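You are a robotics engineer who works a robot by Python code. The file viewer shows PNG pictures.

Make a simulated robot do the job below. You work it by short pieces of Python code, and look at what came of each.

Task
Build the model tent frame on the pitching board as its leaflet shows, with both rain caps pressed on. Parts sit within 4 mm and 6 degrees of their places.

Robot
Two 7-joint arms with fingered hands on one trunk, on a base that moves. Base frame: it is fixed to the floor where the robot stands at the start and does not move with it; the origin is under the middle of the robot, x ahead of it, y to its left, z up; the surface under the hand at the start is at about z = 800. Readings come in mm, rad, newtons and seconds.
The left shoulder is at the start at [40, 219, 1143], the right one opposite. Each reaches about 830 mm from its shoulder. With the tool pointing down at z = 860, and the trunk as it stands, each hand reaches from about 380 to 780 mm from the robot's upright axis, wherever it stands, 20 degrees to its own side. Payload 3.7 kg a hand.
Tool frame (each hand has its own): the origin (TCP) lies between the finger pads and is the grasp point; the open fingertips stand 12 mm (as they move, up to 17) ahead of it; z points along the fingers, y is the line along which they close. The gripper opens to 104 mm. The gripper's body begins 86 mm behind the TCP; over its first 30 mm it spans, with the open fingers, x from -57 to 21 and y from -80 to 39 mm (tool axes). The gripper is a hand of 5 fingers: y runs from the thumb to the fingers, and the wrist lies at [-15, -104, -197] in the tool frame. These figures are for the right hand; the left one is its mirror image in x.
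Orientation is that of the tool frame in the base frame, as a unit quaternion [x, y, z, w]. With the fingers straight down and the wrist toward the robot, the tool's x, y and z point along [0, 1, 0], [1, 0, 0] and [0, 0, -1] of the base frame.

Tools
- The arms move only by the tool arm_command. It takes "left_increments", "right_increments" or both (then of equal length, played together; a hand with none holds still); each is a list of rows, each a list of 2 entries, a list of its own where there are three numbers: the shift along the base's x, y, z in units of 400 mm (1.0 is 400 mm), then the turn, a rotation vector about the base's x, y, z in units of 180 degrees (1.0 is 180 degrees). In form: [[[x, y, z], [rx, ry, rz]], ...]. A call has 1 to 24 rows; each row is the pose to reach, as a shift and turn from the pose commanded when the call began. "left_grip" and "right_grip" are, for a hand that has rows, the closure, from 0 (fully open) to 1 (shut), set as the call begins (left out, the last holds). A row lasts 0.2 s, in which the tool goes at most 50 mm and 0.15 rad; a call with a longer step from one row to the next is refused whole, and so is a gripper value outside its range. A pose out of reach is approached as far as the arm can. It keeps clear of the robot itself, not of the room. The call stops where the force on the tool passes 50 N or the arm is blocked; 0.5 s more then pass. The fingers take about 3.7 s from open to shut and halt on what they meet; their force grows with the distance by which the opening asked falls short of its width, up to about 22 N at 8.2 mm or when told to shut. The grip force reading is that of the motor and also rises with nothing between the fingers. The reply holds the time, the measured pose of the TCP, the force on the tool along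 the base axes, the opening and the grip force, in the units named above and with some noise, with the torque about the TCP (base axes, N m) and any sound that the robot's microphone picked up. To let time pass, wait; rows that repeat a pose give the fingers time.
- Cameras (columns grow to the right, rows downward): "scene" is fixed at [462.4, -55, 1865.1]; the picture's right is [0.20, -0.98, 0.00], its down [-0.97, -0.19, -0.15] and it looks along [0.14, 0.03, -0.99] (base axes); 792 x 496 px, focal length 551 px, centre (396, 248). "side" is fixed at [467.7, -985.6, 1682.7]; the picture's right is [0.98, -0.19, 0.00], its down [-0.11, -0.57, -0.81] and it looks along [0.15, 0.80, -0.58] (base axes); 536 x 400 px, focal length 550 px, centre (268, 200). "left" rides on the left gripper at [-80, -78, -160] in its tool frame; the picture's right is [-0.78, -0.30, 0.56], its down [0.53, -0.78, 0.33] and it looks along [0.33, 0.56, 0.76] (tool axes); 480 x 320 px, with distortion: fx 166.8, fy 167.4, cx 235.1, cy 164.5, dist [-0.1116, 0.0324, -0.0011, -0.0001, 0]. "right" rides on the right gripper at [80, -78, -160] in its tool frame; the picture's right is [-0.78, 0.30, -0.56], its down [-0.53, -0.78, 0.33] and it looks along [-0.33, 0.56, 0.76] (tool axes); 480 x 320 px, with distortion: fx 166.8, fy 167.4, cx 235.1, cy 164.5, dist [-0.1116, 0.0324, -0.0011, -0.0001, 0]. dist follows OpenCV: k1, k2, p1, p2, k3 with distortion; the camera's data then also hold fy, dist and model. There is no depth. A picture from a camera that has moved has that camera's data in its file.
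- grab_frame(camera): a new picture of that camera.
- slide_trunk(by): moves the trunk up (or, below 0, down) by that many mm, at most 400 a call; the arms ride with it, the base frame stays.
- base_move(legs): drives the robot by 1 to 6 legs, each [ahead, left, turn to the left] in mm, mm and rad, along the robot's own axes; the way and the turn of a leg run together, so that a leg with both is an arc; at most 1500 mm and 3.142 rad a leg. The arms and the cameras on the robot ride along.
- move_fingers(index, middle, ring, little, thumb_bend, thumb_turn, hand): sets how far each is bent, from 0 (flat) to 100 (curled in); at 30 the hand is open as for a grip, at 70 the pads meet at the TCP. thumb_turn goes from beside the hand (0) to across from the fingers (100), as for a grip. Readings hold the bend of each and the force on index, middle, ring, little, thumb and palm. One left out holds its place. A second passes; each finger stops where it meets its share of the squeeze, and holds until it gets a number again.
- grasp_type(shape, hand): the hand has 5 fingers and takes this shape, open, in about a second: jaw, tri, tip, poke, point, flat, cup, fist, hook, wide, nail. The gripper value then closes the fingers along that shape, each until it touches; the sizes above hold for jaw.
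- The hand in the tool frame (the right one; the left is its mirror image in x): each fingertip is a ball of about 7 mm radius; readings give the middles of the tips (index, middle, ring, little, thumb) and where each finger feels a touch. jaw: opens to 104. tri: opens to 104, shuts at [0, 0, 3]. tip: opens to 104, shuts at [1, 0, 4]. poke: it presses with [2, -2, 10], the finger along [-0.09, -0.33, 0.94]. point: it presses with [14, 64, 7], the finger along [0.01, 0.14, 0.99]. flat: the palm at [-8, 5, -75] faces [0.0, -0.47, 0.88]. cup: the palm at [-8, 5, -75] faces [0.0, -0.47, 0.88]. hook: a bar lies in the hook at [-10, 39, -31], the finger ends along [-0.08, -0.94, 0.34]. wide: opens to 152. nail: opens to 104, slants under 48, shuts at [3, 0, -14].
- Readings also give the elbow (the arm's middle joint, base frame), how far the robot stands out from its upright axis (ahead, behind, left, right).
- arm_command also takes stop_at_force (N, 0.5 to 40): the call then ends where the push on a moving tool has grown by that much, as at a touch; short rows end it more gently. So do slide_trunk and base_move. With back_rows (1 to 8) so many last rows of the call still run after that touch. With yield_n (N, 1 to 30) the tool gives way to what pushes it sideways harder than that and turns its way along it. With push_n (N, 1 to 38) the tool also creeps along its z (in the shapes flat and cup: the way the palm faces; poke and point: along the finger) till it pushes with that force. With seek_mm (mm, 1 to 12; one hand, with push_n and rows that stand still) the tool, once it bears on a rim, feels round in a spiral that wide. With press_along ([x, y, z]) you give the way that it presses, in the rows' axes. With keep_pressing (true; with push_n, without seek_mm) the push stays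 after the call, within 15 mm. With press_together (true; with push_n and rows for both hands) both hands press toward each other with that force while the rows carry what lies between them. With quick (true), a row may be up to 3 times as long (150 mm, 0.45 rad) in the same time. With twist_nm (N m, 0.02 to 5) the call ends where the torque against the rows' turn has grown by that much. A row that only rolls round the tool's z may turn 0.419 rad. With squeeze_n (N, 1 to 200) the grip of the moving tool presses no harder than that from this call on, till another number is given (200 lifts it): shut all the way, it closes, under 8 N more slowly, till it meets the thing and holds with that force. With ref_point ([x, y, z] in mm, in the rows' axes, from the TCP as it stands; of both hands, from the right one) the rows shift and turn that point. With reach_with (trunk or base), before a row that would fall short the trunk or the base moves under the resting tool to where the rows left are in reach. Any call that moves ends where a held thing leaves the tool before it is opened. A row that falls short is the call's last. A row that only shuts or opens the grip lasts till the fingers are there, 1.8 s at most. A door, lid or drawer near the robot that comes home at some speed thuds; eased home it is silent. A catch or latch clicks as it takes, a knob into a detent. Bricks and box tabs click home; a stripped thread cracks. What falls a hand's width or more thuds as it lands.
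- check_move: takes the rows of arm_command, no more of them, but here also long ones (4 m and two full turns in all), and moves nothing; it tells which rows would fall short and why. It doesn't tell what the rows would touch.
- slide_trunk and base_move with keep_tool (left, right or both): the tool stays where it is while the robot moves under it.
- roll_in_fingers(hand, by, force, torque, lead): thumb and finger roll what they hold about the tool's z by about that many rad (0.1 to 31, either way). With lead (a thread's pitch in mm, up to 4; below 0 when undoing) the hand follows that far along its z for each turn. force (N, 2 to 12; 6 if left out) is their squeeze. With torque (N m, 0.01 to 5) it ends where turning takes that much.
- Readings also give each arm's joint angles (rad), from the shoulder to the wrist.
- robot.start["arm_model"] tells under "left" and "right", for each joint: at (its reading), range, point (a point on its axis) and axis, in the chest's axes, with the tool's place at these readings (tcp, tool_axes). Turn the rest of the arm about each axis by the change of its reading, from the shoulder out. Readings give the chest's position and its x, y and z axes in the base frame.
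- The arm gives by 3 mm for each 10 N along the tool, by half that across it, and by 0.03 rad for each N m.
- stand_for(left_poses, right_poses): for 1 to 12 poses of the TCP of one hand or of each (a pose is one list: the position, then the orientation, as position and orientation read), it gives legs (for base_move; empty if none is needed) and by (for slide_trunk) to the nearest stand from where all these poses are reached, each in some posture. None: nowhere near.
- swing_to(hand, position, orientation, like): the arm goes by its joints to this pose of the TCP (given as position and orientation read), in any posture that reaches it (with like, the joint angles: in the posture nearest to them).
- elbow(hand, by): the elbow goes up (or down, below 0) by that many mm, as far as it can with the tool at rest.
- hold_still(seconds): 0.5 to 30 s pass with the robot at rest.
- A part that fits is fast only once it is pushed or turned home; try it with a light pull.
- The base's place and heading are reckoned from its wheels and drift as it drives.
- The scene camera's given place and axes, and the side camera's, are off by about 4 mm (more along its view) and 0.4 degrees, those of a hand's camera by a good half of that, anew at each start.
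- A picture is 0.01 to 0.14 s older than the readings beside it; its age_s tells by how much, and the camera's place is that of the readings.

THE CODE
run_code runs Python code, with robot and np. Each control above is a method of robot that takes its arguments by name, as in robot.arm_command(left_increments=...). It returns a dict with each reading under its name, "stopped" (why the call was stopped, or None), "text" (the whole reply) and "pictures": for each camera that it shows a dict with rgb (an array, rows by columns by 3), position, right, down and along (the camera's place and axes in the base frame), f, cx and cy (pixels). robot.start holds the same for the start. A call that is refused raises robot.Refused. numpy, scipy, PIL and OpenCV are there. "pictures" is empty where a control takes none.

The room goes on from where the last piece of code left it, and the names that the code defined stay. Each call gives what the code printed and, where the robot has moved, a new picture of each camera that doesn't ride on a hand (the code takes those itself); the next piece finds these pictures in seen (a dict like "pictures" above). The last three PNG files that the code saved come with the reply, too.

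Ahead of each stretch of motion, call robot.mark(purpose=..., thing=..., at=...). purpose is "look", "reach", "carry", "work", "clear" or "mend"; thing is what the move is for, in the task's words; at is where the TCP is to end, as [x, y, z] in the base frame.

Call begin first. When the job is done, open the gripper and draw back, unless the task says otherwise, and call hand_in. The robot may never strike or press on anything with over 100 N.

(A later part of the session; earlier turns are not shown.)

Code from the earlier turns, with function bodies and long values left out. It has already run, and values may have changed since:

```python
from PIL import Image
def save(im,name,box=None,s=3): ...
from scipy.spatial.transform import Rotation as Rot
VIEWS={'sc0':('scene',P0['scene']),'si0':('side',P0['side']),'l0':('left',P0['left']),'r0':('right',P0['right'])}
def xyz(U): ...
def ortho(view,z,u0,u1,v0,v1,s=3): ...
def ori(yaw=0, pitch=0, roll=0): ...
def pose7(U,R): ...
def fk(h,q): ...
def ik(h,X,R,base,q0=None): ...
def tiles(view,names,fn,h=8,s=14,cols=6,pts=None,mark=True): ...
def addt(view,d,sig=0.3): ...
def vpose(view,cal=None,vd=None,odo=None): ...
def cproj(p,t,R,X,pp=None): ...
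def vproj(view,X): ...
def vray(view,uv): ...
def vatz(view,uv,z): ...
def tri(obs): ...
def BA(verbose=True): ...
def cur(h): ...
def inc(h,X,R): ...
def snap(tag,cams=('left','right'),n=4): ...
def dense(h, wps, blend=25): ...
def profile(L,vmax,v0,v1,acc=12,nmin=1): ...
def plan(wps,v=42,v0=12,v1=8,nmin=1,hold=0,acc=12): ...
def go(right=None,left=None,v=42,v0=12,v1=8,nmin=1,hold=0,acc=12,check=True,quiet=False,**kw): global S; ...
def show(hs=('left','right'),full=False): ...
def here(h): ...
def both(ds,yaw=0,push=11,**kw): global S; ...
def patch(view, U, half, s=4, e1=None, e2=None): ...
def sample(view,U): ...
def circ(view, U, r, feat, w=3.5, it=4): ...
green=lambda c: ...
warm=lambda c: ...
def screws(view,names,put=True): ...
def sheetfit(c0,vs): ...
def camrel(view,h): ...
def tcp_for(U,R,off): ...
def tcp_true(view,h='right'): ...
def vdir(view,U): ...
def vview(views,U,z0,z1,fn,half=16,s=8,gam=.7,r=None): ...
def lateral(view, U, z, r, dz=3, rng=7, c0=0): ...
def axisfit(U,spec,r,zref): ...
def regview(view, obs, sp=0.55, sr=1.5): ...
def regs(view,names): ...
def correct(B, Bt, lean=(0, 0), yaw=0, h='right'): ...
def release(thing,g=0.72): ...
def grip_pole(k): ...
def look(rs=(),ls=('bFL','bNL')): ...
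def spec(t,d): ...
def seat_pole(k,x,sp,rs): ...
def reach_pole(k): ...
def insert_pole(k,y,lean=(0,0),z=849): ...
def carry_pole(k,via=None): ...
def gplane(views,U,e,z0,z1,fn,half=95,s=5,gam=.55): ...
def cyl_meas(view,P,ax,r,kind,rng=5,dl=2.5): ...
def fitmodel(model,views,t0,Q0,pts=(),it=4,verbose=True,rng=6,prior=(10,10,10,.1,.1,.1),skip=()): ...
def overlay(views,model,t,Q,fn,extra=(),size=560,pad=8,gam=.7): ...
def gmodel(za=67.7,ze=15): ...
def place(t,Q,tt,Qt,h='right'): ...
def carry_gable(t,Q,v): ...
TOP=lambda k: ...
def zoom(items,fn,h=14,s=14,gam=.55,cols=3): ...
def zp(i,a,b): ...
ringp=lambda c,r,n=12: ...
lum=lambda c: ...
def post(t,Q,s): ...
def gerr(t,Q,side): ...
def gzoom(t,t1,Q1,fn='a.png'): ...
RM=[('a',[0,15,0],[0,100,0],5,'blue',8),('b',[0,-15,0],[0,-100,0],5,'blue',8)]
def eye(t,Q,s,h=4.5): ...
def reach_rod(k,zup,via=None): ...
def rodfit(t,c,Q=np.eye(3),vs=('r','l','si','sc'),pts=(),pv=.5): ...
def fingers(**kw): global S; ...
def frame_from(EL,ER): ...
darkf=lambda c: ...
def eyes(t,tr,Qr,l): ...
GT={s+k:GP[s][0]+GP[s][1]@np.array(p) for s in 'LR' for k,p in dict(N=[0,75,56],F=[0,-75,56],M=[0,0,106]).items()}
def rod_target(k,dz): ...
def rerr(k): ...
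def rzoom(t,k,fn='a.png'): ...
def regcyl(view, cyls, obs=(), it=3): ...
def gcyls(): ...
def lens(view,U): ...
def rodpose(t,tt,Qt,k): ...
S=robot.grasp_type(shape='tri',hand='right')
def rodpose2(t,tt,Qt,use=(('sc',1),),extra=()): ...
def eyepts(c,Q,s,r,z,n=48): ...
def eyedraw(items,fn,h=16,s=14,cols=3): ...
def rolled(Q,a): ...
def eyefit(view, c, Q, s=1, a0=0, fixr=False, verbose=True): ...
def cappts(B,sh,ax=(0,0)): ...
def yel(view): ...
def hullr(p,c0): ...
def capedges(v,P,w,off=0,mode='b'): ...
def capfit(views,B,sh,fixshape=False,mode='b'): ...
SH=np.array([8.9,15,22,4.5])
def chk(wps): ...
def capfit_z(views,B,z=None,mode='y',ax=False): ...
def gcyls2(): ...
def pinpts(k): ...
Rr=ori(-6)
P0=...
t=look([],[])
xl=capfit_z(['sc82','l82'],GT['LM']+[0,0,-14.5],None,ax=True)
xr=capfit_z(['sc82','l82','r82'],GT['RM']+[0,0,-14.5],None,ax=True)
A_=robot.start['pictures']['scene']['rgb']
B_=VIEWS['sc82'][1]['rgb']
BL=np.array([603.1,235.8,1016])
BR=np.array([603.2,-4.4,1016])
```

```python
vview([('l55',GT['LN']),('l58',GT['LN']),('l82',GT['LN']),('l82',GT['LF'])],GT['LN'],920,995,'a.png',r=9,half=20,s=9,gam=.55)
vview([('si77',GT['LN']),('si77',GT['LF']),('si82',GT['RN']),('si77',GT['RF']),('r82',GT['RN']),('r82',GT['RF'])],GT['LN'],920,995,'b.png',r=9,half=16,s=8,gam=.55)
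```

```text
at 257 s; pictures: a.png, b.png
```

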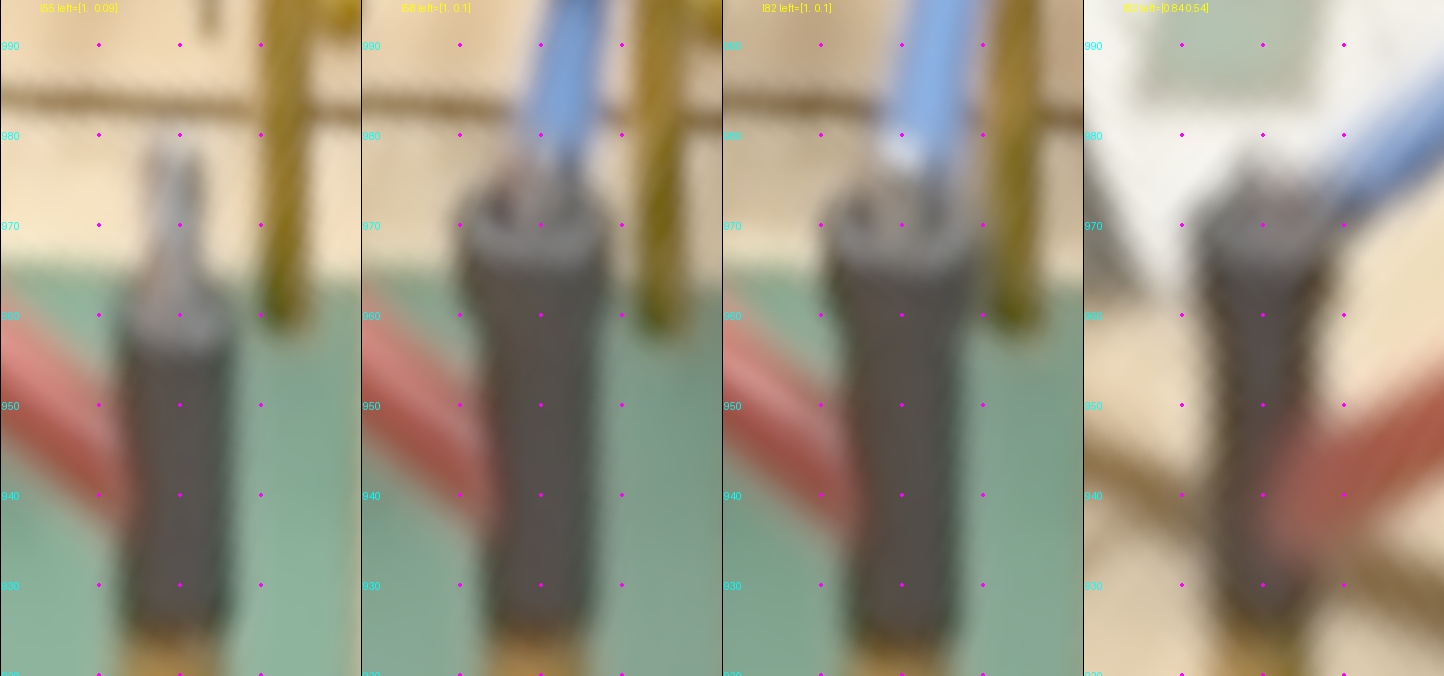

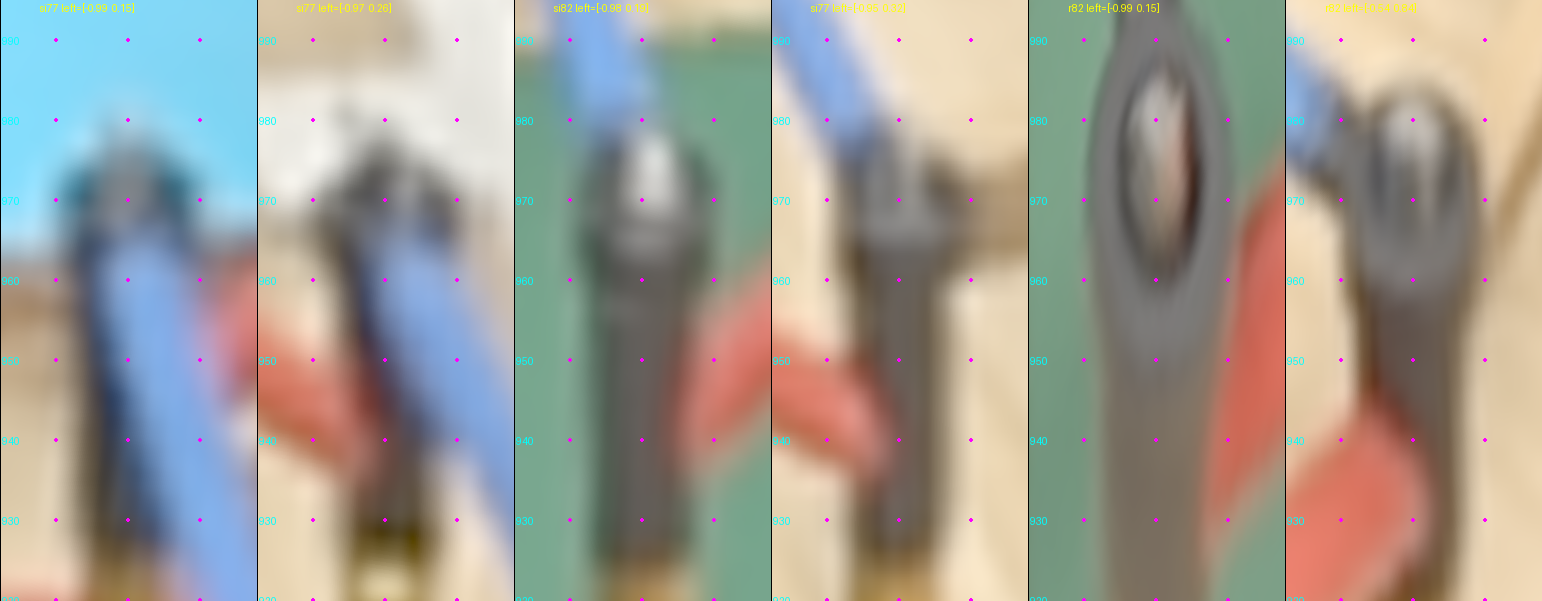

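Request:
hand_in()

```text
Handed in.
```

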